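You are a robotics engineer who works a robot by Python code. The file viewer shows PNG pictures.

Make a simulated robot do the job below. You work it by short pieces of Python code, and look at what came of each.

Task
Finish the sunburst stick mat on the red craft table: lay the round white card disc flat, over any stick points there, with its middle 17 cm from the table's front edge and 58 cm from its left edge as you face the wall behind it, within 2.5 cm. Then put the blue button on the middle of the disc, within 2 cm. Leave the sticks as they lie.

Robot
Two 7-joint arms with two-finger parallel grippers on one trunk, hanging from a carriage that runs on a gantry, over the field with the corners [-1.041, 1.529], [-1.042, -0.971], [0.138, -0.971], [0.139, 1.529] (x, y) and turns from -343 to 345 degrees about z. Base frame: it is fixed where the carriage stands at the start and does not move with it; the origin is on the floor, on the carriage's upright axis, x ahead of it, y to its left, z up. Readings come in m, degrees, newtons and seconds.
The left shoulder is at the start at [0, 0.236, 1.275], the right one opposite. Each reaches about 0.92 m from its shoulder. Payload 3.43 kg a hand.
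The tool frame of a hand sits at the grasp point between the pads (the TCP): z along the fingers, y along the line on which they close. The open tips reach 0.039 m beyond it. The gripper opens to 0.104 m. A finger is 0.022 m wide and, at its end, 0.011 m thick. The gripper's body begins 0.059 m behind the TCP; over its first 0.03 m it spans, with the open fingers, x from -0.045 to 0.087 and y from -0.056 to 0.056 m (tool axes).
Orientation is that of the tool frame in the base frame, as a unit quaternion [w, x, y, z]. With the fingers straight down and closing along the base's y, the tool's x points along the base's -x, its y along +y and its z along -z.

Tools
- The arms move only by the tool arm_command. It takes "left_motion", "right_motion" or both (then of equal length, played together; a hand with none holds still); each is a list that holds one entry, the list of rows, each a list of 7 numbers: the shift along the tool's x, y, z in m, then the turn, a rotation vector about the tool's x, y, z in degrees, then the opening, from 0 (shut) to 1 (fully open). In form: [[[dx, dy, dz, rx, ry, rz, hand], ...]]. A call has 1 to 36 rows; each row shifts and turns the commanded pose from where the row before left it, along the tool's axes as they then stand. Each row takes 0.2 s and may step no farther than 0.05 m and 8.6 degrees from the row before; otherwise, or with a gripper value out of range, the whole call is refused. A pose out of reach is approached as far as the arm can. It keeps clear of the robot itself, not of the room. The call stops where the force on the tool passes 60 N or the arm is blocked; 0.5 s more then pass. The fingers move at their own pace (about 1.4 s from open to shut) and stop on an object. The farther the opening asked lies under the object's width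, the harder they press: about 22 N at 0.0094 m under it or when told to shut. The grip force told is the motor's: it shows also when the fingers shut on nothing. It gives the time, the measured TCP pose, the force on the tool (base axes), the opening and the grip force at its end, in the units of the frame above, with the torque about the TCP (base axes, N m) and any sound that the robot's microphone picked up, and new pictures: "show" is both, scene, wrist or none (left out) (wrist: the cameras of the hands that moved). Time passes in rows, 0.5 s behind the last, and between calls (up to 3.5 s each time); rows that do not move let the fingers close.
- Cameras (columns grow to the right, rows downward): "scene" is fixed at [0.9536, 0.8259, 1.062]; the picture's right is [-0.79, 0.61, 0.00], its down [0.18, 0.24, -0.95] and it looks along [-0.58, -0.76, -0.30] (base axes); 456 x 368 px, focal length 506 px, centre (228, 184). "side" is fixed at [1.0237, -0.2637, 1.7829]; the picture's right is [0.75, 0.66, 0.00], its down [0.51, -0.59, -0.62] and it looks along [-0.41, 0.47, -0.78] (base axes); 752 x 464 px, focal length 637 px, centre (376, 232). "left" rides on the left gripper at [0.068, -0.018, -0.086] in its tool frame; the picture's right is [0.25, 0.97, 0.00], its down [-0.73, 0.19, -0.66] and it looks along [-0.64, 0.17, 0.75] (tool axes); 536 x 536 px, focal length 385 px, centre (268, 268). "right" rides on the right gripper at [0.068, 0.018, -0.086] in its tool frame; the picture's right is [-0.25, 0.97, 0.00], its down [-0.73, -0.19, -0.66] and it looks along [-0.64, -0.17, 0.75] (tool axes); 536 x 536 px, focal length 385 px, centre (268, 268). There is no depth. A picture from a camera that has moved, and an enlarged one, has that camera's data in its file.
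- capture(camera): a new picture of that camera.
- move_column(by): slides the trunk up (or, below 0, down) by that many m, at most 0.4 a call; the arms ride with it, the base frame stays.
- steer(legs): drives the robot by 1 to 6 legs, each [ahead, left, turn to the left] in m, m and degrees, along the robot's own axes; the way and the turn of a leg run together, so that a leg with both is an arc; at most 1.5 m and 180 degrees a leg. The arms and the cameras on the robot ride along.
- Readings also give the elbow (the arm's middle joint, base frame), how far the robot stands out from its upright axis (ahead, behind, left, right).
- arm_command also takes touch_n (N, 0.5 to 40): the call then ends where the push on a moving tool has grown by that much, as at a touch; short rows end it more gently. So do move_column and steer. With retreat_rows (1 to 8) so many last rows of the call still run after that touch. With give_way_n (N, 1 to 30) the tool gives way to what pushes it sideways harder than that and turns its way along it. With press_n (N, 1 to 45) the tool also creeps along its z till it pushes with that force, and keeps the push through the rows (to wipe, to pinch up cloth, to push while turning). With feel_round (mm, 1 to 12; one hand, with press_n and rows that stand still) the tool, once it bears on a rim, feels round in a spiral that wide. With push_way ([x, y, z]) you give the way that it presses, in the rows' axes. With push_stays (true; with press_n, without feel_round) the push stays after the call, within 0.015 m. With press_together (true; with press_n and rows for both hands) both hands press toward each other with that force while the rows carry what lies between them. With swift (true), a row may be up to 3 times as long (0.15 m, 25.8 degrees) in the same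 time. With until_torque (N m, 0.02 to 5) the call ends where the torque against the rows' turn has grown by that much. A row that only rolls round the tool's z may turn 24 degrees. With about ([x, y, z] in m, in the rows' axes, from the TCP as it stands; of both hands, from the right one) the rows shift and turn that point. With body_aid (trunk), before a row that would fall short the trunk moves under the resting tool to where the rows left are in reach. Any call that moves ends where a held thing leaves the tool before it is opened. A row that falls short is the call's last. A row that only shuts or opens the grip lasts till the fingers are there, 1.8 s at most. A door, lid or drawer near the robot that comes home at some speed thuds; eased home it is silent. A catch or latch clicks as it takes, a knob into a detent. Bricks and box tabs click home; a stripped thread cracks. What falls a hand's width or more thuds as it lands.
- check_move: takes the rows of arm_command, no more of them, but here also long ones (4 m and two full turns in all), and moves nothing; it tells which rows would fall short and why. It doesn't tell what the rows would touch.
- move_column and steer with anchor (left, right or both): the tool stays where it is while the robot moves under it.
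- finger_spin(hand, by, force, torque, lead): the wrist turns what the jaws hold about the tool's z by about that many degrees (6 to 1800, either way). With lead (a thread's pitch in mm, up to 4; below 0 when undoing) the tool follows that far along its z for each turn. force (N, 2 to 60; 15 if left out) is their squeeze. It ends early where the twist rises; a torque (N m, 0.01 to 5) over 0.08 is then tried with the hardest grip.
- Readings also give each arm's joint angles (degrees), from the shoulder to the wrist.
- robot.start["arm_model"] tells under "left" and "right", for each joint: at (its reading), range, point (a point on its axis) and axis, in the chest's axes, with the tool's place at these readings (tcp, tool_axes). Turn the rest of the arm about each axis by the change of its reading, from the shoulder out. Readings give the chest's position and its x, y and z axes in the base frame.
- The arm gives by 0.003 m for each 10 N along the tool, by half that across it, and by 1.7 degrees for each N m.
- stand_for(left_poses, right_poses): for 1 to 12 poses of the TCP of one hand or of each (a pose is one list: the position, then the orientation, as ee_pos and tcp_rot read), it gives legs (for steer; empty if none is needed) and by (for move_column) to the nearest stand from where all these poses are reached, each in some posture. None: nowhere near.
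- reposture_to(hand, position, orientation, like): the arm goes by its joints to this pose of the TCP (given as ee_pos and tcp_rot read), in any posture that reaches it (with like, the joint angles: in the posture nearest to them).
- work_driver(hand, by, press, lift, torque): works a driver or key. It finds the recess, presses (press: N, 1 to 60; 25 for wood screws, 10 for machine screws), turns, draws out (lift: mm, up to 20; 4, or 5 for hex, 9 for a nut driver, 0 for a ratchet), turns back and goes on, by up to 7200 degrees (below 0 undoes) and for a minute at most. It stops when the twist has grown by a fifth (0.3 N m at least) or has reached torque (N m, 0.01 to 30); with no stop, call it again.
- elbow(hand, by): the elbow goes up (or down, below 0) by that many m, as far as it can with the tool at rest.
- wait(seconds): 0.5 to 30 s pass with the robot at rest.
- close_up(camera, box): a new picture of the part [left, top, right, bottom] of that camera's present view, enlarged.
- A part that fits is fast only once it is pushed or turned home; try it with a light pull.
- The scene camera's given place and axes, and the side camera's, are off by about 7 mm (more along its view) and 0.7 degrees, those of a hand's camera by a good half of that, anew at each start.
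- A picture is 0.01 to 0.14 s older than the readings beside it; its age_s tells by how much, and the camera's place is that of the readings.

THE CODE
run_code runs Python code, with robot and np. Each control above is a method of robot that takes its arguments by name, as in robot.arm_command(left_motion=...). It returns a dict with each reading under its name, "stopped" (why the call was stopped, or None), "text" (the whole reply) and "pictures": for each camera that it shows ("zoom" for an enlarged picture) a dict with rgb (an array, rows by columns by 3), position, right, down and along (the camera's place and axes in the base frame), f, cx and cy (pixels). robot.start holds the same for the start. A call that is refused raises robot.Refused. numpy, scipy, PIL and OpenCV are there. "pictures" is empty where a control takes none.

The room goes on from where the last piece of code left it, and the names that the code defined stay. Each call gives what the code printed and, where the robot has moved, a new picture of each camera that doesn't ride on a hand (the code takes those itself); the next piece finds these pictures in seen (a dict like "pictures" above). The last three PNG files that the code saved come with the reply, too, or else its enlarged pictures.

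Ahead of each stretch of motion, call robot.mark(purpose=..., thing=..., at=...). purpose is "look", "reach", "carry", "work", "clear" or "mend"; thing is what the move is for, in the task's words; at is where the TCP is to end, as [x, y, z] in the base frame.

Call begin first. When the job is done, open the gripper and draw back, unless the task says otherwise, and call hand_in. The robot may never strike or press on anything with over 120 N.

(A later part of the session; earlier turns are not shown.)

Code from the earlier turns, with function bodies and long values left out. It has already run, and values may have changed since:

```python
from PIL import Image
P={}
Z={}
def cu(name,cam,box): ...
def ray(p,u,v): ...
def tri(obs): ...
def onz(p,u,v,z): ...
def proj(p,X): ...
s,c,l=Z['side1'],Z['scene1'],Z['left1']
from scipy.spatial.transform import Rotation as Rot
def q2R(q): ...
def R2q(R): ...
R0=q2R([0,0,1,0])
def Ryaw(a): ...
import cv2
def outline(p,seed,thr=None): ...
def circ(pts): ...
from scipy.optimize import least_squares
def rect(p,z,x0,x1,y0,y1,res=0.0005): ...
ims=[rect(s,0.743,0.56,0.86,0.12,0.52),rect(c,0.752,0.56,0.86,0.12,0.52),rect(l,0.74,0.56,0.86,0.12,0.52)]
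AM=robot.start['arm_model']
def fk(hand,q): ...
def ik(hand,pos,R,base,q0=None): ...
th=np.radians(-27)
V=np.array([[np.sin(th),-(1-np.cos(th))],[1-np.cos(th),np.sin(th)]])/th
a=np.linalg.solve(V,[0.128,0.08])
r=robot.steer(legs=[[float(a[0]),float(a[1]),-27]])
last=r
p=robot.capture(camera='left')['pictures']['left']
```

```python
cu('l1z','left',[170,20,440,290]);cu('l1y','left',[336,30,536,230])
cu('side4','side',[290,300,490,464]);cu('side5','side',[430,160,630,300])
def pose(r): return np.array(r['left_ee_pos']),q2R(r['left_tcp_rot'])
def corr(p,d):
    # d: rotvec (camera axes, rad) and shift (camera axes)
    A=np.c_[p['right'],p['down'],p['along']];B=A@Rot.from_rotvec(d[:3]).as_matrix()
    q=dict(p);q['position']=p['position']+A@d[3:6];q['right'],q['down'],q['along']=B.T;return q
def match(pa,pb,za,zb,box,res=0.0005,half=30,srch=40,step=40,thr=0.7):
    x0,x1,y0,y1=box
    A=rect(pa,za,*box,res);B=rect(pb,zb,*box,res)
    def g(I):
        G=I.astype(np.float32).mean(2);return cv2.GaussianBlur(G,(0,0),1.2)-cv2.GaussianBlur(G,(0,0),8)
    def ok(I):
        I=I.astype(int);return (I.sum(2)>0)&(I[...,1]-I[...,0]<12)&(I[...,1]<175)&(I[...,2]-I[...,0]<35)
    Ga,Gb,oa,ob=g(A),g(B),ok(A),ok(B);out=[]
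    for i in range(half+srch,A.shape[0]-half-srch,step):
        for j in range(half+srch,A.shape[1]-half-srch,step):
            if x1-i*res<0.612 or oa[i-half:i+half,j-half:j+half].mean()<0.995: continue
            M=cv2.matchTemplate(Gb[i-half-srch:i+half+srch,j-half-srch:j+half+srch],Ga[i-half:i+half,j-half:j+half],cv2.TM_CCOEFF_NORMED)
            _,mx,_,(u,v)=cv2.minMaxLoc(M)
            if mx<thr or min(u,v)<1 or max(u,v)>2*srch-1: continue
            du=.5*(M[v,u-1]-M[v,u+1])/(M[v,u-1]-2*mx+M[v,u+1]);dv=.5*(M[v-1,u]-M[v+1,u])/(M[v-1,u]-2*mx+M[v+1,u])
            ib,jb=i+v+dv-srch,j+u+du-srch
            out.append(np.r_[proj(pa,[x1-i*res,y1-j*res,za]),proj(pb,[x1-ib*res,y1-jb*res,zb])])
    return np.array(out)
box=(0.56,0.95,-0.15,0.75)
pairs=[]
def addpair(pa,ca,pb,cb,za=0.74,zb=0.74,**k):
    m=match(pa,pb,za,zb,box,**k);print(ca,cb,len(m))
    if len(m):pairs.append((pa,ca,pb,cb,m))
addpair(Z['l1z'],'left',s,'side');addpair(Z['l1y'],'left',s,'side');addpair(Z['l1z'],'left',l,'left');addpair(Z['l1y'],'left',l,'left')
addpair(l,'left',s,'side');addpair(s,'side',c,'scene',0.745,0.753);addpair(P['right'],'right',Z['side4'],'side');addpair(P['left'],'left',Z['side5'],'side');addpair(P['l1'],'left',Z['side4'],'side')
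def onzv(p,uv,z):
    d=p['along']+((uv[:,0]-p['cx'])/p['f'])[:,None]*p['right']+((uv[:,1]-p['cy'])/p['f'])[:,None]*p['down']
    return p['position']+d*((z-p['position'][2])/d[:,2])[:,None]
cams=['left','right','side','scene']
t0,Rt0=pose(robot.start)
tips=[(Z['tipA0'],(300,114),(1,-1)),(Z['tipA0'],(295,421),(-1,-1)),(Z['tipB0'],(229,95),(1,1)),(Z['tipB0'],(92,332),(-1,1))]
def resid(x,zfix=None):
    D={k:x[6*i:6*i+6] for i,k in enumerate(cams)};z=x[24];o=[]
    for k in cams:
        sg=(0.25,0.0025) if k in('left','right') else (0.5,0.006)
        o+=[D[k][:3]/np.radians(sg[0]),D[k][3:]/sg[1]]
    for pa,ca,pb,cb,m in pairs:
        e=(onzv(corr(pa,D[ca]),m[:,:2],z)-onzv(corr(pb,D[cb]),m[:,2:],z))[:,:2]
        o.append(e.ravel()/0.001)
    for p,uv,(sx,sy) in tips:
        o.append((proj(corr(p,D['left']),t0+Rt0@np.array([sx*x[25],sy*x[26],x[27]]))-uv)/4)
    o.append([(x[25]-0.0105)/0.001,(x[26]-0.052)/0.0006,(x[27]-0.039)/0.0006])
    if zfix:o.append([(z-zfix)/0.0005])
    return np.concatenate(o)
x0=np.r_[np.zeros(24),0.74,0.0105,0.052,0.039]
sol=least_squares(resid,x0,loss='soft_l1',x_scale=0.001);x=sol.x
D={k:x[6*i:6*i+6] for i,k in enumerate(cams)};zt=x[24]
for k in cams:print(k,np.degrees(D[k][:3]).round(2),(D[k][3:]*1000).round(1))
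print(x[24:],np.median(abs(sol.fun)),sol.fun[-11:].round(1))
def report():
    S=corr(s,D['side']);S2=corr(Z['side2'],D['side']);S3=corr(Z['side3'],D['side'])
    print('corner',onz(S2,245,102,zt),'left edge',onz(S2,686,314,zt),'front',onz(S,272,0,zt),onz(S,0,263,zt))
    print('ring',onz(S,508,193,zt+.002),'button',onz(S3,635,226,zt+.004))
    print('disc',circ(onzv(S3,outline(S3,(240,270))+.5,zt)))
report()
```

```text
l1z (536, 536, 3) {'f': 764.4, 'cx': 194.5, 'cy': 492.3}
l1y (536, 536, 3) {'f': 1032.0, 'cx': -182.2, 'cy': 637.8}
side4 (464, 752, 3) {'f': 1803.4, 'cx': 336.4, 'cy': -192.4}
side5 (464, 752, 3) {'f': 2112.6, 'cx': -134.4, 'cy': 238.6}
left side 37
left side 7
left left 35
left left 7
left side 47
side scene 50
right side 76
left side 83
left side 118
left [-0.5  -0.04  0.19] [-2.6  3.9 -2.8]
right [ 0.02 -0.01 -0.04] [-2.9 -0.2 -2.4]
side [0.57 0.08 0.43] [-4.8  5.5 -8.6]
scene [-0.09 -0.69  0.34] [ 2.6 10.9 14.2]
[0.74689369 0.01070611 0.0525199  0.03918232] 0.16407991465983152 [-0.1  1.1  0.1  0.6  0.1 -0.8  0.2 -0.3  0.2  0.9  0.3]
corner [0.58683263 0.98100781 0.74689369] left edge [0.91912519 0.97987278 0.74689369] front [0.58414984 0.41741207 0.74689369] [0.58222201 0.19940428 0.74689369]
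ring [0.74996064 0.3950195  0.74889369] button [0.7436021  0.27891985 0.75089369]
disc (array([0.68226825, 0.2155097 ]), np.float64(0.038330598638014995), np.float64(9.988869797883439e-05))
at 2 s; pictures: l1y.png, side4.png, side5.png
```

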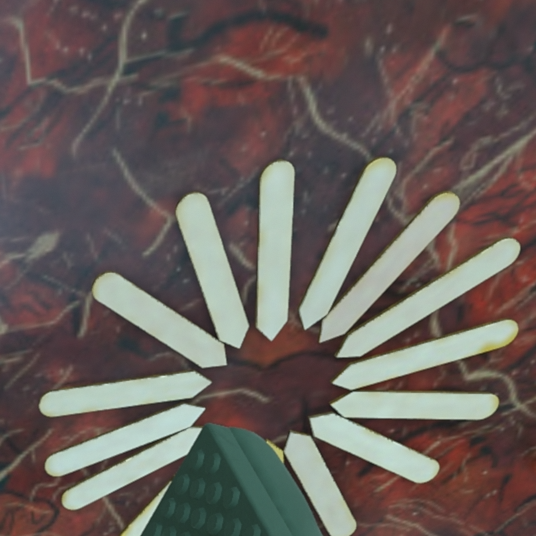

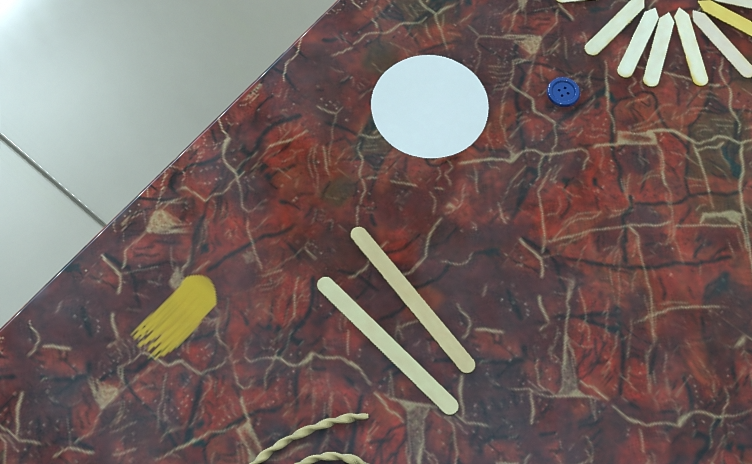

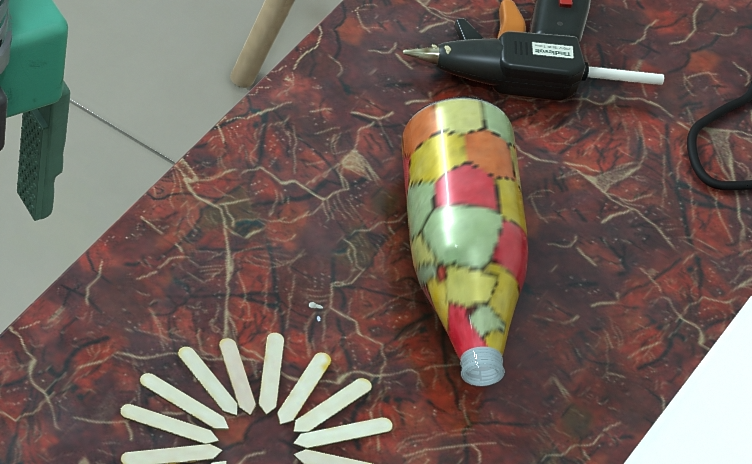

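```python
from scipy.spatial.transform import Slerp
def rows_from(p0,Rs0,pts,Rs,gs):
    rows=[];p,R=p0,Rs0
    for q,Rn,g in zip(pts,Rs,gs):
        rows.append([*(R.T@(q-p)),*Rot.from_matrix(R.T@Rn).as_rotvec(degrees=True),g]);p,R=q,Rn
    return [[[float(v) for v in r] for r in rows]]
def bez(ctrl,n):
    ctrl=np.array(ctrl,float);t=np.linspace(0,1,400)[:,None];c=[np.tile(k,(400,1)) for k in ctrl]
    while len(c)>1:c=[(1-t)*a+t*b for a,b in zip(c[:-1],c[1:])]
    c=c[0];L=np.r_[0,np.cumsum(np.linalg.norm(np.diff(c,axis=0),axis=1))]
    u=(1-np.cos(np.pi*np.arange(1,n+1)/n))/2
    return np.c_[[np.interp(u*L[-1],L,c[:,k]) for k in range(3)]].T,u
W=0.104
def plan(ctrl,R1,w,n):
    p0,Ra=pose(last);pts,u=bez([p0]+list(ctrl),n)
    Rs=Slerp([0,1],Rot.from_matrix([Ra,R1]))(np.clip(u,0,1)).as_matrix()
    return rows_from(p0,Ra,pts,Rs,[min(1,w/W)]*n)
def brief(r):
    print({k:r[k] for k in r if k.startswith('left_') or k in('stopped','time','chest position')})
def snap(name):
    p=robot.capture(camera='left')['pictures']['left'];P[name]=p;Image.fromarray(p['rgb']).save(name+'.png');return p
Rg=Ryaw(-27)
goal=[0.6823,0.2155,0.828]
m=plan([[0.6823,0.2155,0.92],goal],Rg,0.086,9)
print(robot.check_move(left_motion=m)['text'])
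robot.mark(purpose='reach',thing='white card disc',at=goal)
last=robot.arm_command(left_motion=m);print(last['text']);r_hover=last
snap('l2');cu('l2z','left',[90,20,450,380]);cu('tipA1','left',[90,95,190,195]);cu('tipB1','left',[340,150,440,250]);cu('sc3','scene',[60,170,190,290])
Image.fromarray(np.hstack([Z['tipA1']['rgb'],Z['tipB1']['rgb']])).save('t.png');Image.fromarray(P['l2']['rgb']).save('l2.png')
```

```text
every row is in reach
time: 4.2
left_ee_pos: [0.6817, 0.2162, 0.8284]
left_tcp_rot: [0.0, 0.231, 0.973, 0.0]
left_ft_force: [0.5, -0.6, -0.5]
left_ft_torque: [0.04, 0.0, -0.01]
left_grip_width: 0.0861
left_grasp_force: 0.0
left_joint angles: [17.2, -17.2, 53.0, 64.6, 136.2, 125.0, 119.0]
left_elbow: [0.3113, 0.2793, 1.0117]
right_ee_pos: [0.5594, -0.1225, 0.9342]
right_tcp_rot: [0.001, 0.231, 0.973, 0.0]
right_ft_force: [0.4, 0.2, -0.3]
right_ft_torque: [0.01, -0.02, -0.02]
right_grip_width: 0.1041
right_grasp_force: 0.0
right_joint angles: [-27.6, 28.3, -0.4, 89.5, 108.1, 161.4, 135.7]
right_elbow: [0.2056, -0.1231, 1.0054]
left joints allow a turn about the tool's z of: [300.0, -50.0]
trunk travel left (down, up): [-0.288, 0.352]
robot x, y, heading: [0.1286, 0.0823, -26.7]
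stands out: [0.539, 0.131, 0.43, 0.332]
chest position: [0.1281, 0.0802, 1.2758]
chest axes: [[0.8931, -0.4499, -0.0001], [0.4499, 0.8931, 0.0], [0.0001, 0.0, 1.0]]
l2z (536, 536, 3) {'f': 573.3, 'cx': 265.0, 'cy': 369.2}
tipA1 (536, 536, 3) {'f': 2064.0, 'cx': 954.1, 'cy': 927.3}
tipB1 (536, 536, 3) {'f': 2064.0, 'cx': -385.9, 'cy': 632.5}
sc3 (368, 456, 3) {'f': 1550.3, 'cx': 543.9, 'cy': 42.9}
at 4 s; pictures: scene, side, sc3.png, t.png, l2.png
```

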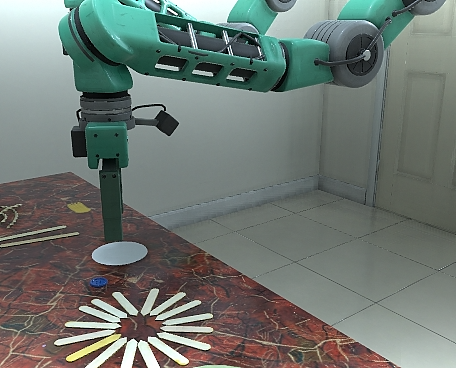

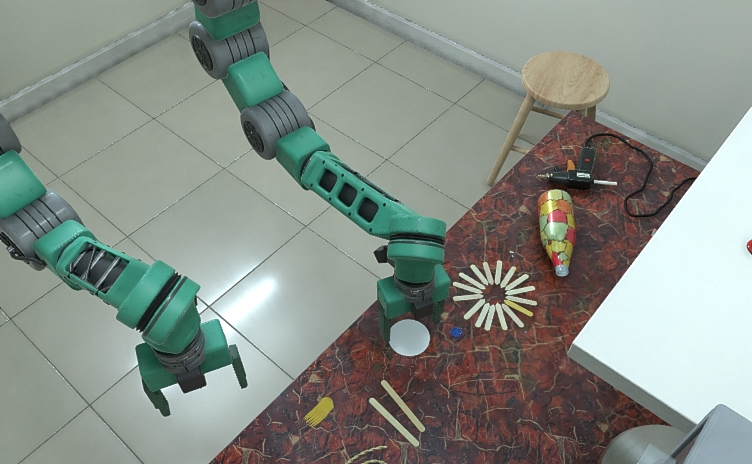

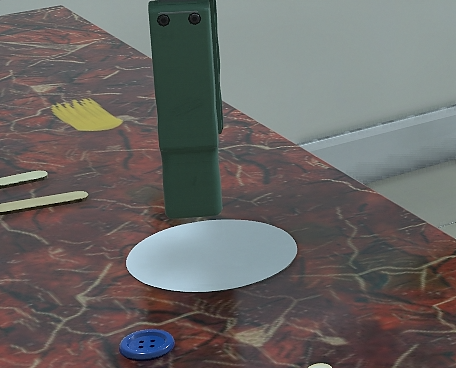

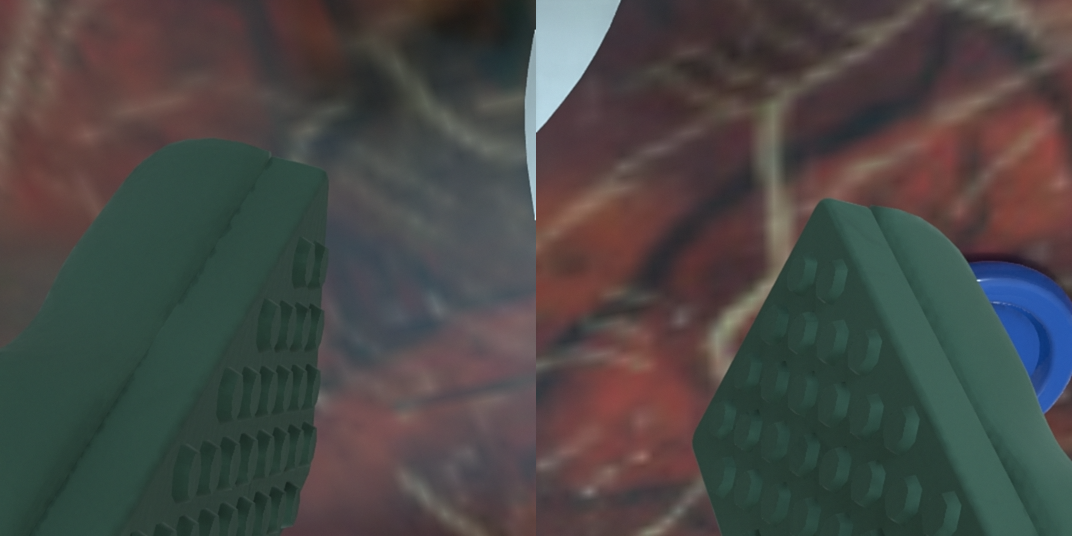

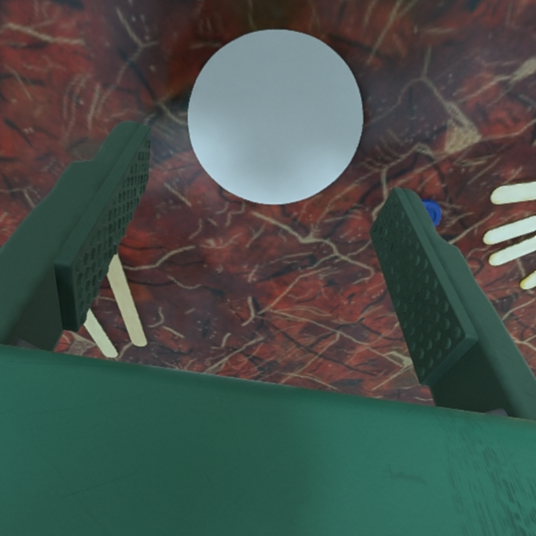

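```python
addpair(P['l2'],'left',Z['side4'],'side',0.745,0.745);addpair(Z['l2z'],'left',Z['l1z'],'left',0.745,0.745)
sol=least_squares(resid,x,loss='soft_l1',x_scale=0.001);x=sol.x
D={k:x[6*i:6*i+6] for i,k in enumerate(cams)};zt=x[24]
for k in cams:print(k,np.degrees(D[k][:3]).round(2),(D[k][3:]*1000).round(1))
print(x[24:],np.median(abs(sol.fun)),sol.fun[-11:].round(1));report()
def tipxy(p,uv,r,X):
    t,R=pose(r);o,d=ray(corr(p,D['left']),*uv);o=R.T@(o-t);d=R.T@d
    return (o+d*(X-o[0])/d[0]).round(4)
print(tipxy(Z['tipA0'],(300,114),robot.start,x[25]),tipxy(Z['tipB0'],(229,95),robot.start,x[25]),tipxy(Z['tipB0'],(92,332),robot.start,-x[25]))
print(tipxy(Z['tipA1'],(329,171),last,x[25]),tipxy(Z['tipB1'],(288,196),last,x[25]),tipxy(Z['tipB1'],(155,440),last,-x[25]))
L=corr(Z['l2z'],D['left']);o=outline(L,(280,150),95)+.5
for z in (zt-.003,zt,zt+.003):print(z,circ(onzv(L,o,z)))
```

```text
left side 49
left left 39
left [-0.3   0.61 -0.34] [ -4.5   7.1 -17.9]
right [-0.01  0.46 -0.6 ] [ -3.7   4.3 -14.9]
side [ 0.44 -0.26 -0.21] [ -3.6 -10.2 -10.2]
scene [ 0.01 -1.35  0.11] [17.7 -1.4 18.2]
[0.76024655 0.01181136 0.05829645 0.03963541] 0.23514522089740364 [ 1.4 -0.1  0.2 -0.7  0.3  2.9 -0.2  2.5  1.3 10.5  1.1]
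corner [0.56972581 0.97985319 0.76024655] left edge [0.90062706 0.98412676 0.76024655] front [0.57402511 0.41847202 0.76024655] [0.57480283 0.2012763  0.76024655]
ring [0.73934378 0.39856357 0.76224655] button [0.734447   0.28276138 0.76424655]
disc (array([0.67417599, 0.21871393]), np.float64(0.0381798997848021), np.float64(0.00010181889769682304))
[ 0.0118 -0.0586  0.0393] [0.0118 0.0588 0.0416] [-0.0118  0.0588  0.0412]
[ 0.0118 -0.0486  0.0323] [0.0118 0.0466 0.0346] [-0.0118  0.047   0.0351]
0.7572465474389716 (array([0.67436392, 0.21871096]), np.float64(0.03965408683030899), np.float64(0.00012469927206925038))
0.7602465474389716 (array([0.67318365, 0.21887375]), np.float64(0.03897130713390791), np.float64(0.00012255215085347788))
0.7632465474389716 (array([0.67200338, 0.21903655]), np.float64(0.0382885274375059), np.float64(0.00012040502963770966))
at 4 s; pictures: none, as the robot has not moved
```

```python
for nm,rr in (('left',robot.start),('l1',r),('l2',r_hover)):
    t,R=pose(rr);print(nm,(R.T@(P[nm]['position']-t)).round(4),(R.T@P[nm]['along']).round(4))
def vkey(p): return tuple(np.round(p['position'],3))
def fit(zfix=None):
    global D,zt,x,DV
    views=sorted({vkey(p) for pa,ca,pb,cb,m in pairs for p,cc in((pa,ca),(pb,cb)) if cc=='left'})
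    def res(x):
        D={k:x[6*i:6*i+6] for i,k in enumerate(cams)};z=x[24];o=[]
        DV={v:x[28+6*i:34+6*i] for i,v in enumerate(views)}
        for k in cams:
            sg=(0.3,0.003) if k in('left','right') else (0.5,0.007)
            o+=[D[k][:3]/np.radians(sg[0]),D[k][3:]/sg[1]]
        for v in views:o+=[DV[v][:3]/np.radians(0.07),DV[v][3:]/0.0008]
        C=lambda p,cc:corr(p,D[cc]+(DV[vkey(p)] if cc=='left' else 0))
        for pa,ca,pb,cb,m in pairs:
            o.append((onzv(C(pa,ca),m[:,:2],z)-onzv(C(pb,cb),m[:,2:],z))[:,:2].ravel()/0.0008)
            o[-1]=np.tanh(o[-1]/2)*2
        for p,uv,(sx,sy) in tips:
            o.append((proj(corr(p,D['left']),t0+Rt0@np.array([sx*x[25],sy*x[26],x[27]]))-uv)/4)
        o.append([(x[25]-0.0105)/0.001,(x[26]-0.052)/0.0006,(x[27]-0.039)/0.0006])
        if zfix:o.append([(z-zfix)/0.0005])
        return np.concatenate(o)
    xi=np.r_[least_squares(resid,x0,x_scale=0.001).x,np.zeros(6*len(views))]
    sol=least_squares(res,xi,x_scale=0.001);x=sol.x
    D={k:x[6*i:6*i+6] for i,k in enumerate(cams)};zt=x[24];DV={v:x[28+6*i:34+6*i] for i,v in enumerate(views)}
    for k,d in list(D.items())+list(DV.items()):print(k,np.degrees(d[:3]).round(2),(d[3:]*1000).round(1))
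    print(x[24:28],np.median(abs(sol.fun)),sol.fun[-11:].round(1),'sd z',np.sqrt(np.linalg.inv(sol.jac.T@sol.jac)[24,24]))
fit();report()
print(tipxy(Z['tipA0'],(300,114),robot.start,x[25]),tipxy(Z['tipB0'],(229,95),robot.start,x[25]),tipxy(Z['tipB0'],(92,332),robot.start,-x[25]))
print(tipxy(Z['tipA1'],(329,171),last,x[25]),tipxy(Z['tipB1'],(288,196),last,x[25]),tipxy(Z['tipB1'],(155,440),last,-x[25]))
L=corr(Z['l2z'],D['left']);o=outline(L,(280,150),95)+.5
for z in (zt-.003,zt,zt+.003):print(z,circ(onzv(L,o,z)))
```

```text
left [ 0.0699 -0.0167 -0.0849] [-0.6359  0.1664  0.7537]
l1 [ 0.0672 -0.018  -0.0854] [-0.6367  0.1668  0.7529]
l2 [ 0.0682 -0.0174 -0.0849] [-0.6349  0.1674  0.7542]
left [-0.42  0.12  0.03] [-2.9  3.7 -1.1]
right [ 0.2   0.12 -0.11] [-0.4  0.6 -2.2]
side [ 0.53 -0.1   0.3 ] [-0.8  3.5  0.3]
scene [-0.21  0.21 -0.12] [-6.1  6.7  4.8]
(np.float64(0.274), np.float64(0.36), np.float64(1.082)) [-0.03 -0.02  0.02] [-0.5  0.4  0. ]
(np.float64(0.537), np.float64(0.276), np.float64(1.083)) [ 0.01  0.06 -0.03] [ 0.7 -0.8 -0.9]
(np.float64(0.613), np.float64(0.231), np.float64(0.913)) [ 0.01 -0.03  0.02] [-0.3  0.2  0.7]
[0.74792885 0.01057516 0.05191641 0.03913704] 0.10096202609183376 [ 0.   0.2 -0.1 -0.1  0.1 -0.2 -0.   0.2  0.1 -0.1  0.2] sd z 0.0015015935472235558
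corner [0.58366813 0.9763193  0.74792885] left edge [0.91337567 0.97630042 0.74792885] front [0.5827875  0.41758521 0.74792885] [0.58156248 0.20125215 0.74792885]
ring [0.74750533 0.39594399 0.74992885] button [0.74158568 0.28072769 0.75192885]
disc (array([0.68087592, 0.21759093]), np.float64(0.038055180458901876), np.float64(9.783332250067286e-05))
[ 0.0106 -0.052   0.0392] [0.0106 0.0518 0.039 ] [-0.0106  0.052   0.0392]
[ 0.0106 -0.0429  0.0325] [0.0106 0.041  0.0326] [-0.0106  0.0414  0.0337]
0.7449288479243521 (array([0.6821886 , 0.21747936]), np.float64(0.03910325157222696), np.float64(0.0001239963865001048))
0.7479288479243521 (array([0.68100438, 0.21766312]), np.float64(0.0384196894177036), np.float64(0.00012182881133176627))
0.7509288479243521 (array([0.67982017, 0.21784687]), np.float64(0.0377361272631764), np.float64(0.00011966123616342156))
at 4 s; pictures: none, as the robot has not moved
```

```python
al=np.array([-0.6359,0.1668,0.7536]);al/=np.linalg.norm(al);rt=np.array([al[1],-al[0],0]);rt/=np.linalg.norm(rt);dn=np.cross(al,rt)
print(rt,dn)
def toolcam(p):
    q=dict(p);q['position']=np.array([0.068,-0.0178,-0.0857]);q['along'],q['right'],q['down']=al,rt,dn;return q
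tips=[(toolcam(p),uv,sg) for p,uv,sg in tips];t0,Rt0=np.zeros(3),np.eye(3)
fit();report()
def tipxy(p,uv,X):
    o,d=ray(corr(toolcam(p),D['left']),*uv);return (o+d*(X-o[0])/d[0]).round(4)
print(tipxy(Z['tipA0'],(300,114),x[25]),tipxy(Z['tipB0'],(229,95),x[25]),tipxy(Z['tipB0'],(92,332),-x[25]))
print(tipxy(Z['tipA1'],(329,171),x[25]),tipxy(Z['tipB1'],(288,196),x[25]),tipxy(Z['tipB1'],(155,440),-x[25]))
print(tipxy(P['left'],(492,333),x[25]),tipxy(P['left'],(450,380),-x[25]))
print(tipxy(P['l2'],(466,337),x[25]),tipxy(P['l2'],(422,385),-x[25]))
L=corr(Z['l2z'],D['left']);o=outline(L,(280,150),95)+.5
for z in (zt,):print(z,circ(onzv(L,o,z)))
cu('sd','side',[350,270,480,360]);cu('rg','side',[120,320,270,430]);
```

```text
[0.25372202 0.96727718 0.        ] [-0.72890217  0.19119497 -0.6573782 ]
left [-0.42  0.13  0.01] [-1.5  2.  -1.3]
right [ 0.22  0.15 -0.13] [ 0.3 -1.  -2.5]
side [ 0.53 -0.11  0.27] [-0.5  2.7  1.1]
scene [-0.21  0.2  -0.13] [-4.   7.9  3.9]
(np.float64(0.274), np.float64(0.36), np.float64(1.082)) [-0.04 -0.01  0.01] [-0.2  0.6  0.2]
(np.float64(0.537), np.float64(0.276), np.float64(1.083)) [ 0.01  0.05 -0.04] [ 0.5 -0.8 -1. ]
(np.float64(0.613), np.float64(0.231), np.float64(0.913)) [ 0.01 -0.03  0.01] [-0.6  0.2  0.8]
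[0.74667962 0.01055459 0.05183669 0.03905755] 0.10031083685319395 [ 0.1 -0.  -0.1 -0.4  0.1  0.1 -0.1  0.4  0.1 -0.3  0.1] sd z 0.0015015316255475744
corner [0.58214027 0.9786964  0.74667962] left edge [0.91223859 0.97887995 0.74667962] front [0.58154304 0.41926191 0.74667962] [0.5804268  0.20267067 0.74667962]
ring [0.74645549 0.39768626 0.74867962] button [0.7405854  0.28232775 0.75067962]
disc (array([0.67984111, 0.2190812 ]), np.float64(0.0380988707857695), np.float64(9.798243382452525e-05))
[ 0.0106 -0.0519  0.039 ] [0.0106 0.0518 0.0391] [-0.0106  0.0519  0.0393]
[ 0.0106 -0.043   0.0358] [0.0106 0.0433 0.0361] [-0.0106  0.0432  0.0361]
[ 0.0106  0.0512 -0.0296] [-0.0106  0.0534 -0.0291]
[ 0.0106  0.0429 -0.0324] [-0.0106  0.0438 -0.0321]
0.7466796154778436 (array([0.67999659, 0.21941723]), np.float64(0.03848739141078863), np.float64(0.00012200819043600372))
sd (464, 752, 3) {'f': 3286.2, 'cx': 174.9, 'cy': -195.9}
rg (464, 752, 3) {'f': 2688.7, 'cx': 1139.5, 'cy': -371.2}
at 4 s; pictures: sd.png, rg.png
```

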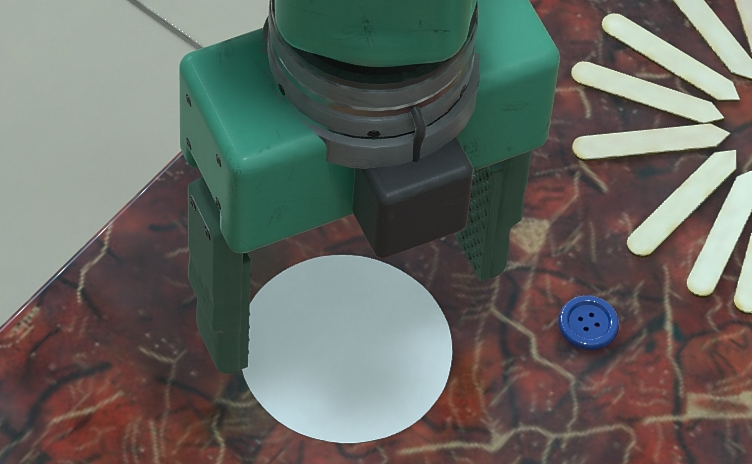

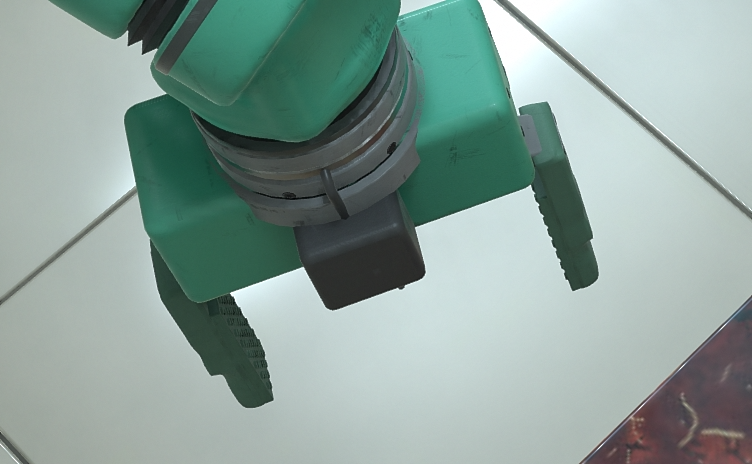

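```python
def tipz(w): return 0.039-0.36*(0.104-w)/2
p0,Ra=pose(last);xy=np.array([0.6800,0.2192])
zs=[0.823,0.818,0.813,0.808,0.803,0.798,0.793,0.7895,0.787]+list(np.arange(0.786,0.7755,-0.001))
pts=[np.r_[p0[:2]+(xy-p0[:2])*min(1,(i+1)/6),z] for i,z in enumerate(zs)]
m=rows_from(p0,Ra,pts,[Ra]*len(pts),[0.083/W]*len(pts))
robot.mark(purpose='reach',thing='white card disc',at=[0.68,0.2192,0.782])
last=robot.arm_command(left_motion=m,touch_n=4);print(last['text']);r_touch=last
snap('l3');cu('l3z','left',[130,20,410,300]);cu('sc4','scene',[80,222,160,287]);
```

```text
time: 7.2
left_ee_pos: [0.6812, 0.218, 0.786]
left_tcp_rot: [0.0, 0.235, 0.972, -0.001]
left_ft_force: [-0.1, 0.5, 0.5]
left_ft_torque: [-0.04, 0.03, -0.03]
left_grip_width: 0.0827
left_grasp_force: 0.1
left_joint angles: [17.5, -15.8, 47.6, 63.6, 140.6, 117.5, 122.5]
left_elbow: [0.3068, 0.2787, 1.0004]
right_ee_pos: [0.5596, -0.1224, 0.9342]
right_tcp_rot: [0.001, 0.231, 0.973, 0.0]
right_ft_force: [0.7, -0.3, 0.2]
right_ft_torque: [0.04, -0.03, 0.01]
right_grip_width: 0.1041
right_grasp_force: 0.1
right_joint angles: [-27.6, 28.3, -0.4, 89.5, 108.1, 161.5, 135.7]
right_elbow: [0.2056, -0.1231, 1.0054]
left joints allow a turn about the tool's z of: [300.0, -50.0]
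trunk travel left (down, up): [-0.289, 0.351]
robot x, y, heading: [0.1286, 0.0823, -26.7]
stands out: [0.539, 0.126, 0.433, 0.331]
chest position: [0.1282, 0.0802, 1.2757]
chest axes: [[0.8931, -0.4499, 0.0], [0.4499, 0.8931, 0.0001], [0.0, 0.0, 1.0]]
stopped in row 12 (left hand): the force on the tool changed by as much as was asked; the commanded pose now lies on the row's line, as far along as the tool got
l3z (536, 536, 3) {'f': 737.1, 'cx': 264.2, 'cy': 474.7}
sc4 (368, 456, 3) {'f': 2862.1, 'cx': 839.4, 'cy': -215.1}
at 7 s; pictures: scene, side, l3.png, l3z.png, sc4.png
```

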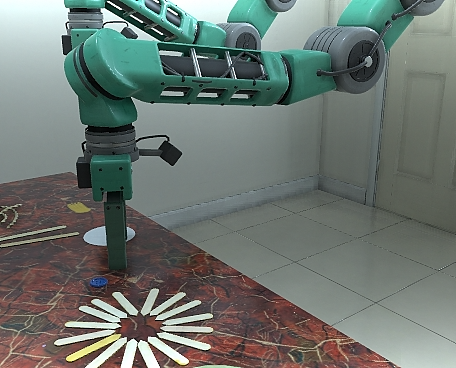

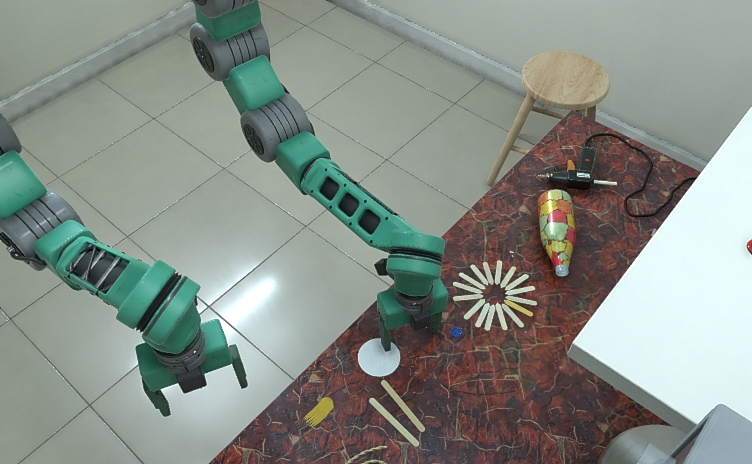

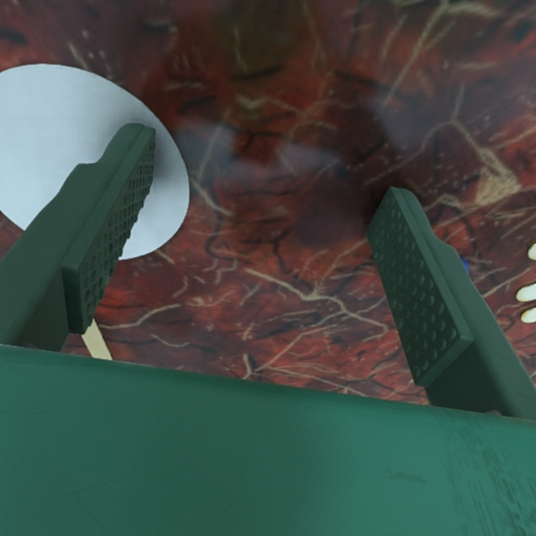

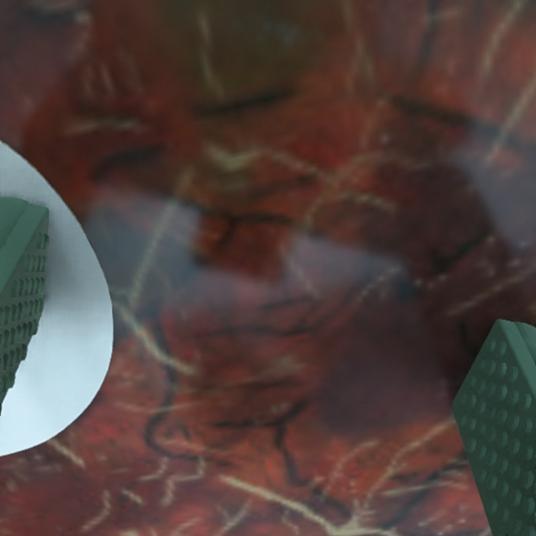

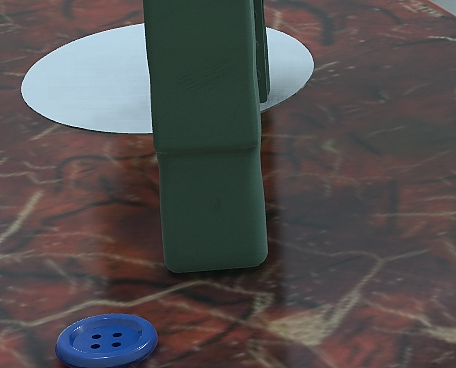

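```python
cu('l3y','left',[0,40,240,280]);cu('sc5','scene',[76,208,146,264]);cu('sd2','side',[340,315,465,392]);
```

```text
l3y (536, 536, 3) {'f': 860.0, 'cx': 598.5, 'cy': 509.2}
sc5 (368, 456, 3) {'f': 3293.2, 'cx': 990.2, 'cy': -154.7}
sd2 (464, 752, 3) {'f': 3834.7, 'cx': 216.6, 'cy': -498.9}
at 7 s; pictures: l3y.png, sc5.png, sd2.png
```

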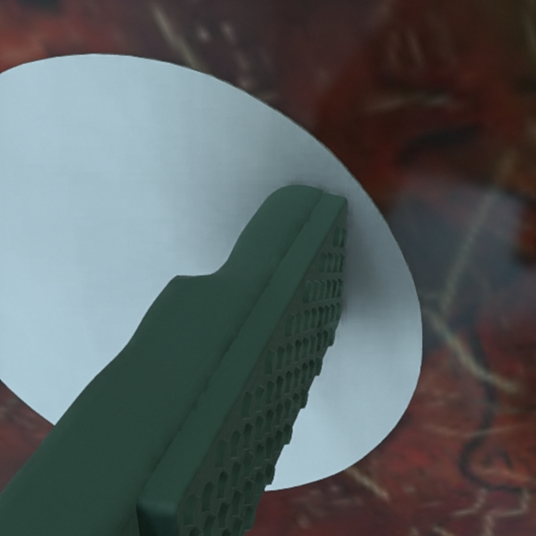

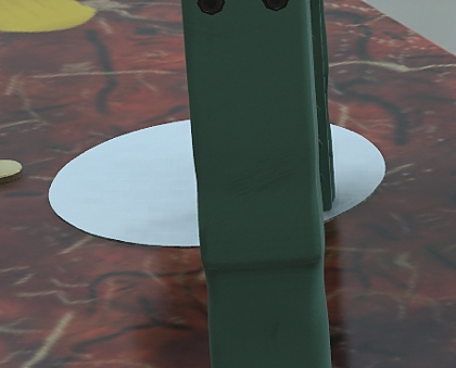

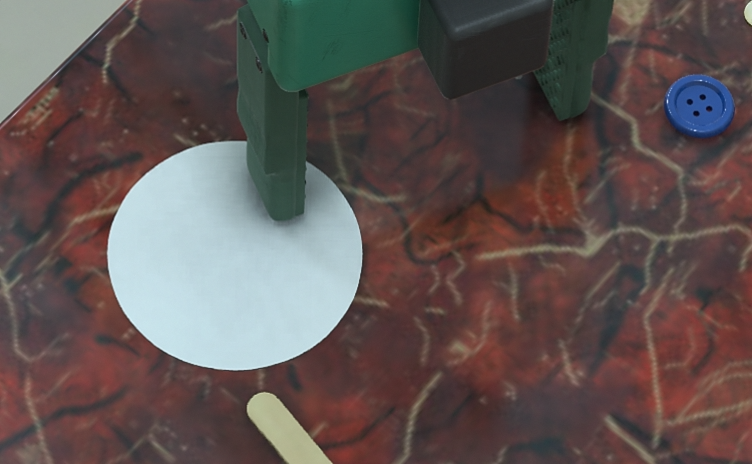

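```python
addpair(P['l3'],'left',Z['side4'],'side',0.747,0.742,thr=0.65)
fit();report()
S=corr(Z['sd2'],D['side']);C5=corr(Z['sc5'],D['scene']);L=corr(Z['l3y'],D['left'])
bx=(0.62,0.73,0.095,0.205)
ims=[rect(p,zt,*bx,res=0.0002) for p in (S,C5,L)]
o=onzv(S,outline(S,(200,280),130)+.5,zt)
k=np.ones(len(o),bool)
for i in range(8):
    cc,rr,sd=circ(o[k]);e=np.linalg.norm(o[:,:2]-cc,axis=1)-rr;k=abs(e)<max(1.5*sd,0.0008)
print(cc,rr,sd)
ang=np.degrees(np.arctan2(o[:,1]-cc[1],o[:,0]-cc[0]))
print([(a,round(1000*float(np.mean(e[k&(abs(ang-a)<4)])),2)) for a in range(-170,180,15) if (k&(abs(ang-a)<4)).any()])
for I in ims: cv2.circle(I,(int((bx[3]-cc[1])/.0002),int((bx[1]-cc[0])/.0002)),int(rr/.0002),(255,255,0),1)
Image.fromarray(np.hstack(ims)).save('rect.png')
def enh(I):
    G=cv2.GaussianBlur(I.astype(np.float32).mean(2),(0,0),1.2);return np.clip((G-165)*3.2,0,255).astype(np.uint8)
Image.fromarray(np.hstack([enh(Z['sd2']['rgb']),enh(Z['side3']['rgb'])])).save('enh.png')
```

```text
left side 20
left [-0.42  0.14  0.01] [-1.5  2.  -1.3]
right [ 0.21  0.16 -0.13] [ 0.7 -0.7 -2.8]
side [ 0.52 -0.12  0.27] [-0.3  2.   2.5]
scene [-0.21  0.2  -0.13] [-3.9  7.2  4.9]
(np.float64(0.274), np.float64(0.36), np.float64(1.082)) [-0.05 -0.01  0.01] [-0.4  1.   0.2]
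(np.float64(0.537), np.float64(0.276), np.float64(1.083)) [ 0.01  0.05 -0.04] [ 0.5 -0.7 -1.3]
(np.float64(0.611), np.float64(0.234), np.float64(0.873)) [ 0.02 -0.01  0.01] [-0.1 -0.6  0.8]
(np.float64(0.613), np.float64(0.231), np.float64(0.913)) [-0.   -0.03  0.01] [-0.5  0.4  0.3]
[0.7475623  0.01055358 0.05183163 0.03907024] 0.10006264665702226 [ 0.2 -0.  -0.1 -0.4  0.1  0.1 -0.1  0.4  0.1 -0.3  0.1] sd z 0.0014240982800765405
corner [0.58186911 0.97740809 0.7475623 ] left edge [0.9113924  0.97763802 0.7475623 ] front [0.5813265  0.41903261 0.7475623 ] [0.58023275 0.20281514 0.7475623 ]
ring [0.74597636 0.39752062 0.7495623 ] button [0.74013173 0.28236161 0.7515623 ]
disc (array([0.67948941, 0.21921483]), np.float64(0.038036613120731436), np.float64(9.76683587169125e-05))
[0.66401074 0.15267084] 0.038035102203468237 0.00012509841373091707
[(-170, 0.07), (-155, 0.06), (-140, 0.04), (-125, -0.1), (-110, 0.02), (-95, -0.02), (-80, 0.12), (-65, -0.03), (-50, -0.11), (-35, -0.12), (-20, 0.09), (-5, 0.13), (10, 0.02), (25, -0.07), (40, -0.1), (55, 0.16), (70, 0.04), (85, -0.2), (130, 0.02), (145, 0.07), (160, -0.04), (175, -0.05)]
at 7 s; pictures: rect.png, enh.png
```

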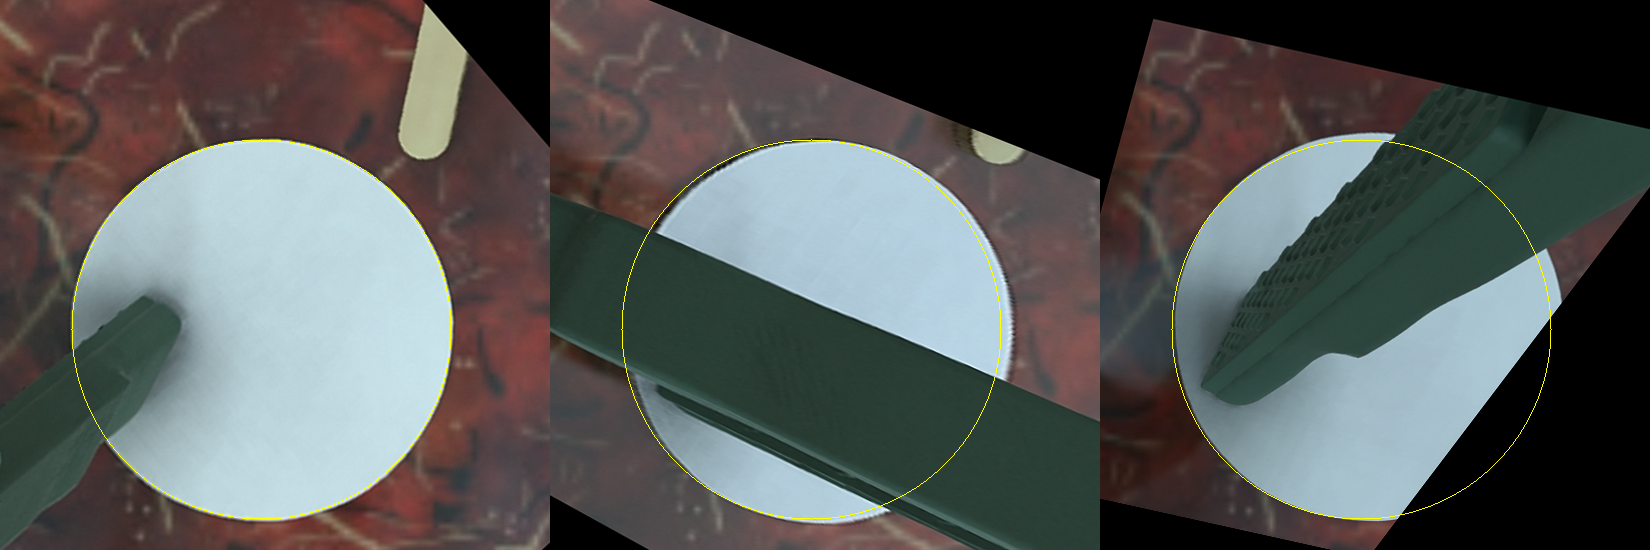

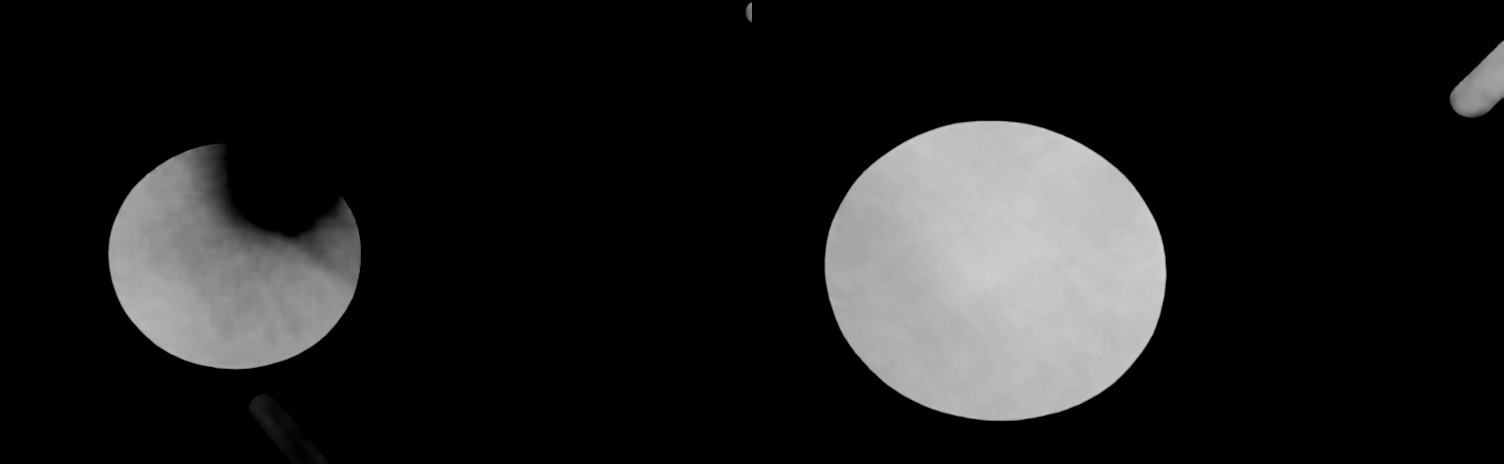

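```python
def CL(p): return corr(p,D['left']+DV.get(vkey(p),0))
bx=(0.61,0.76,0.13,0.29);res=0.00025
def px(X):return (int(round((bx[3]-X[1])/res)),int(round((bx[1]-X[0])/res)))
L2=CL(Z['l2z']);o=outline(L2,(280,150),95)+.5
S3=corr(Z['side3'],D['side']);o3=outline(S3,(240,270))+.5
C2=corr(Z['scene2'],D['scene']);o4=outline(C2,(230,120))+.5
for h in (0,0.0005,0.001,0.0015,0.002):
    print(h,[np.r_[circ(onzv(p,oo,zt+h))[:2]].round(4) for p,oo in((L2,o),(S3,o3),(C2,o4))])
cc0,r0,_=circ(onzv(L2,o,zt+.001))
I=rect(CL(P['l3']),zt+.001,*bx,res=res);cv2.circle(I,px(cc0),int(r0/res),(255,255,0),1)
t,R=pose(last)
for sy in(1,-1):
    a,b=[t+R@np.array([sx*.0106,sy*.04135,tipz(.0827)]) for sx in(1,-1)];cv2.line(I,px(a),px(b),(255,0,255),1);print(a,b)
Image.fromarray(I).save('rect.png')
print((R.T@(P['l3']['position']-t)).round(4),(R.T@P['l3']['along']).round(4))
cu('sc6','scene',[100,245,136,275]);cu('tipB2','left',[340,160,440,260]);
print(robot.capture(camera='left')['text'])
```

```text
0 [array([0.68  , 0.2188, 0.0383]), array([0.6795, 0.2192, 0.038 ]), array([0.6792, 0.2178, 0.0381])]
0.0005 [array([0.6798, 0.2188, 0.0382]), array([0.6797, 0.219 , 0.038 ]), array([0.6796, 0.2188, 0.038 ])]
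0.001 [array([0.6796, 0.2189, 0.0381]), array([0.6798, 0.2187, 0.038 ]), array([0.6801, 0.2197, 0.038 ])]
0.0015 [array([0.6794, 0.2189, 0.038 ]), array([0.68  , 0.2185, 0.038 ]), array([0.6805, 0.2207, 0.0379])]
0.002 [array([0.6792, 0.2189, 0.0378]), array([0.6802, 0.2183, 0.038 ]), array([0.681 , 0.2217, 0.0378])]
[0.69064438 0.25955695 0.7507487 ] [0.70950286 0.24987204 0.75075867]
[0.65286409 0.18599124 0.75090947] [0.67172257 0.17630633 0.75091944]
[ 0.0699 -0.0177 -0.0873] [-0.6358  0.167   0.7536]
sc6 (368, 456, 3) {'f': 6201.2, 'cx': 1577.3, 'cy': -748.3}
tipB2 (536, 536, 3) {'f': 2064.0, 'cx': -385.9, 'cy': 578.9}
taken
at 7 s; pictures: rect.png, sc6.png, tipB2.png
```

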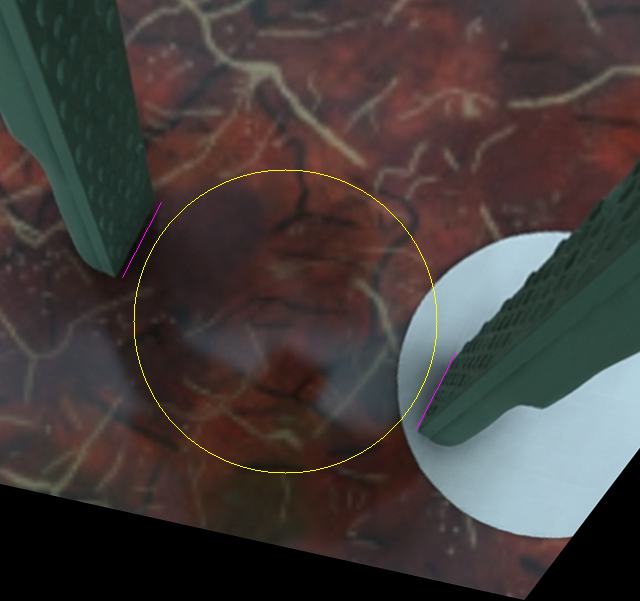

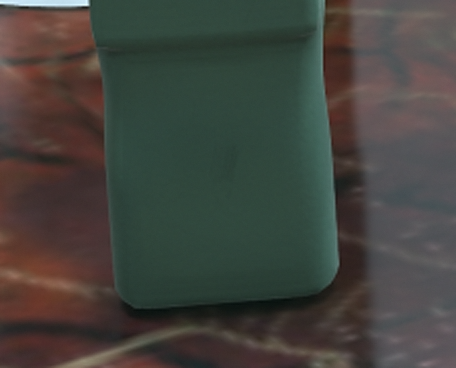

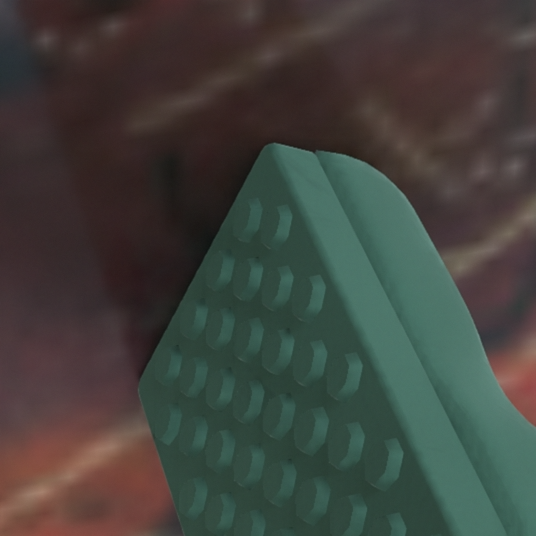

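```python
goal=[0.6643,0.1523,zt+tipz(0.089)+0.006]
p0,Ra=pose(last)
m=plan([p0+[0,0,0.028],np.array(goal)+[0,0,0.028],goal],Rg,0.089,9)
robot.mark(purpose='mend',thing='white card disc',at=[float(v) for v in goal])
last=robot.arm_command(left_motion=m);brief(last)
snap('l4');cu('l4z','left',[120,10,420,310]);cu('sd3','side',[320,305,445,382]);
t,R=pose(last);print((R.T@(P['l4']['position']-t)).round(4))
def disc_in_tool(p,seed,thr=95,rad=0.038,keep=None):
    q=corr(toolcam(p),D['left']);o=outline(q,seed,thr)+.5
    k=np.ones(len(o),bool);X=onzv(q,o,0.04)
    for i in range(10):
        cc,rr,sd=circ(X[k]);e=np.linalg.norm(X[:,:2]-cc,axis=1)-rr;k=abs(e)<max(1.5*sd,0.0004)
    z=q['position'][2]+(0.04-q['position'][2])*rad/rr
    cc,rr,sd=circ(onzv(q,o[k],z));return np.r_[cc,z].round(4),round(sd,5),round(k.mean(),2)
print(disc_in_tool(Z['l4z'],(270,250)))
```

```text
{'stopped': None, 'time': 9.3, 'left_ee_pos': [0.6644, 0.1524, 0.7895], 'left_tcp_rot': [0.0, 0.232, 0.973, 0.0], 'left_ft_force': [0.2, -0.2, -0.4], 'left_ft_torque': [0.01, 0.02, 0.02], 'left_grip_width': 0.0882, 'left_grasp_force': 0.0, 'left_joint angles': [8.9, -15.5, 46.4, 65.3, 139.9, 118.6, 131.0], 'left_elbow': [0.3011, 0.2674, 1.0014], 'chest position': [0.1281, 0.0802, 1.2758]}
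l4z (536, 536, 3) {'f': 688.0, 'cx': 264.4, 'cy': 461.0}
sd3 (464, 752, 3) {'f': 3834.7, 'cx': 336.9, 'cy': -438.8}
[ 0.0696 -0.0191 -0.0864]
(array([-0.0011, -0.0002,  0.0408]), np.float64(0.00011), np.float64(1.0))
at 9 s; pictures: scene, side, l4.png, l4z.png, sd3.png
```

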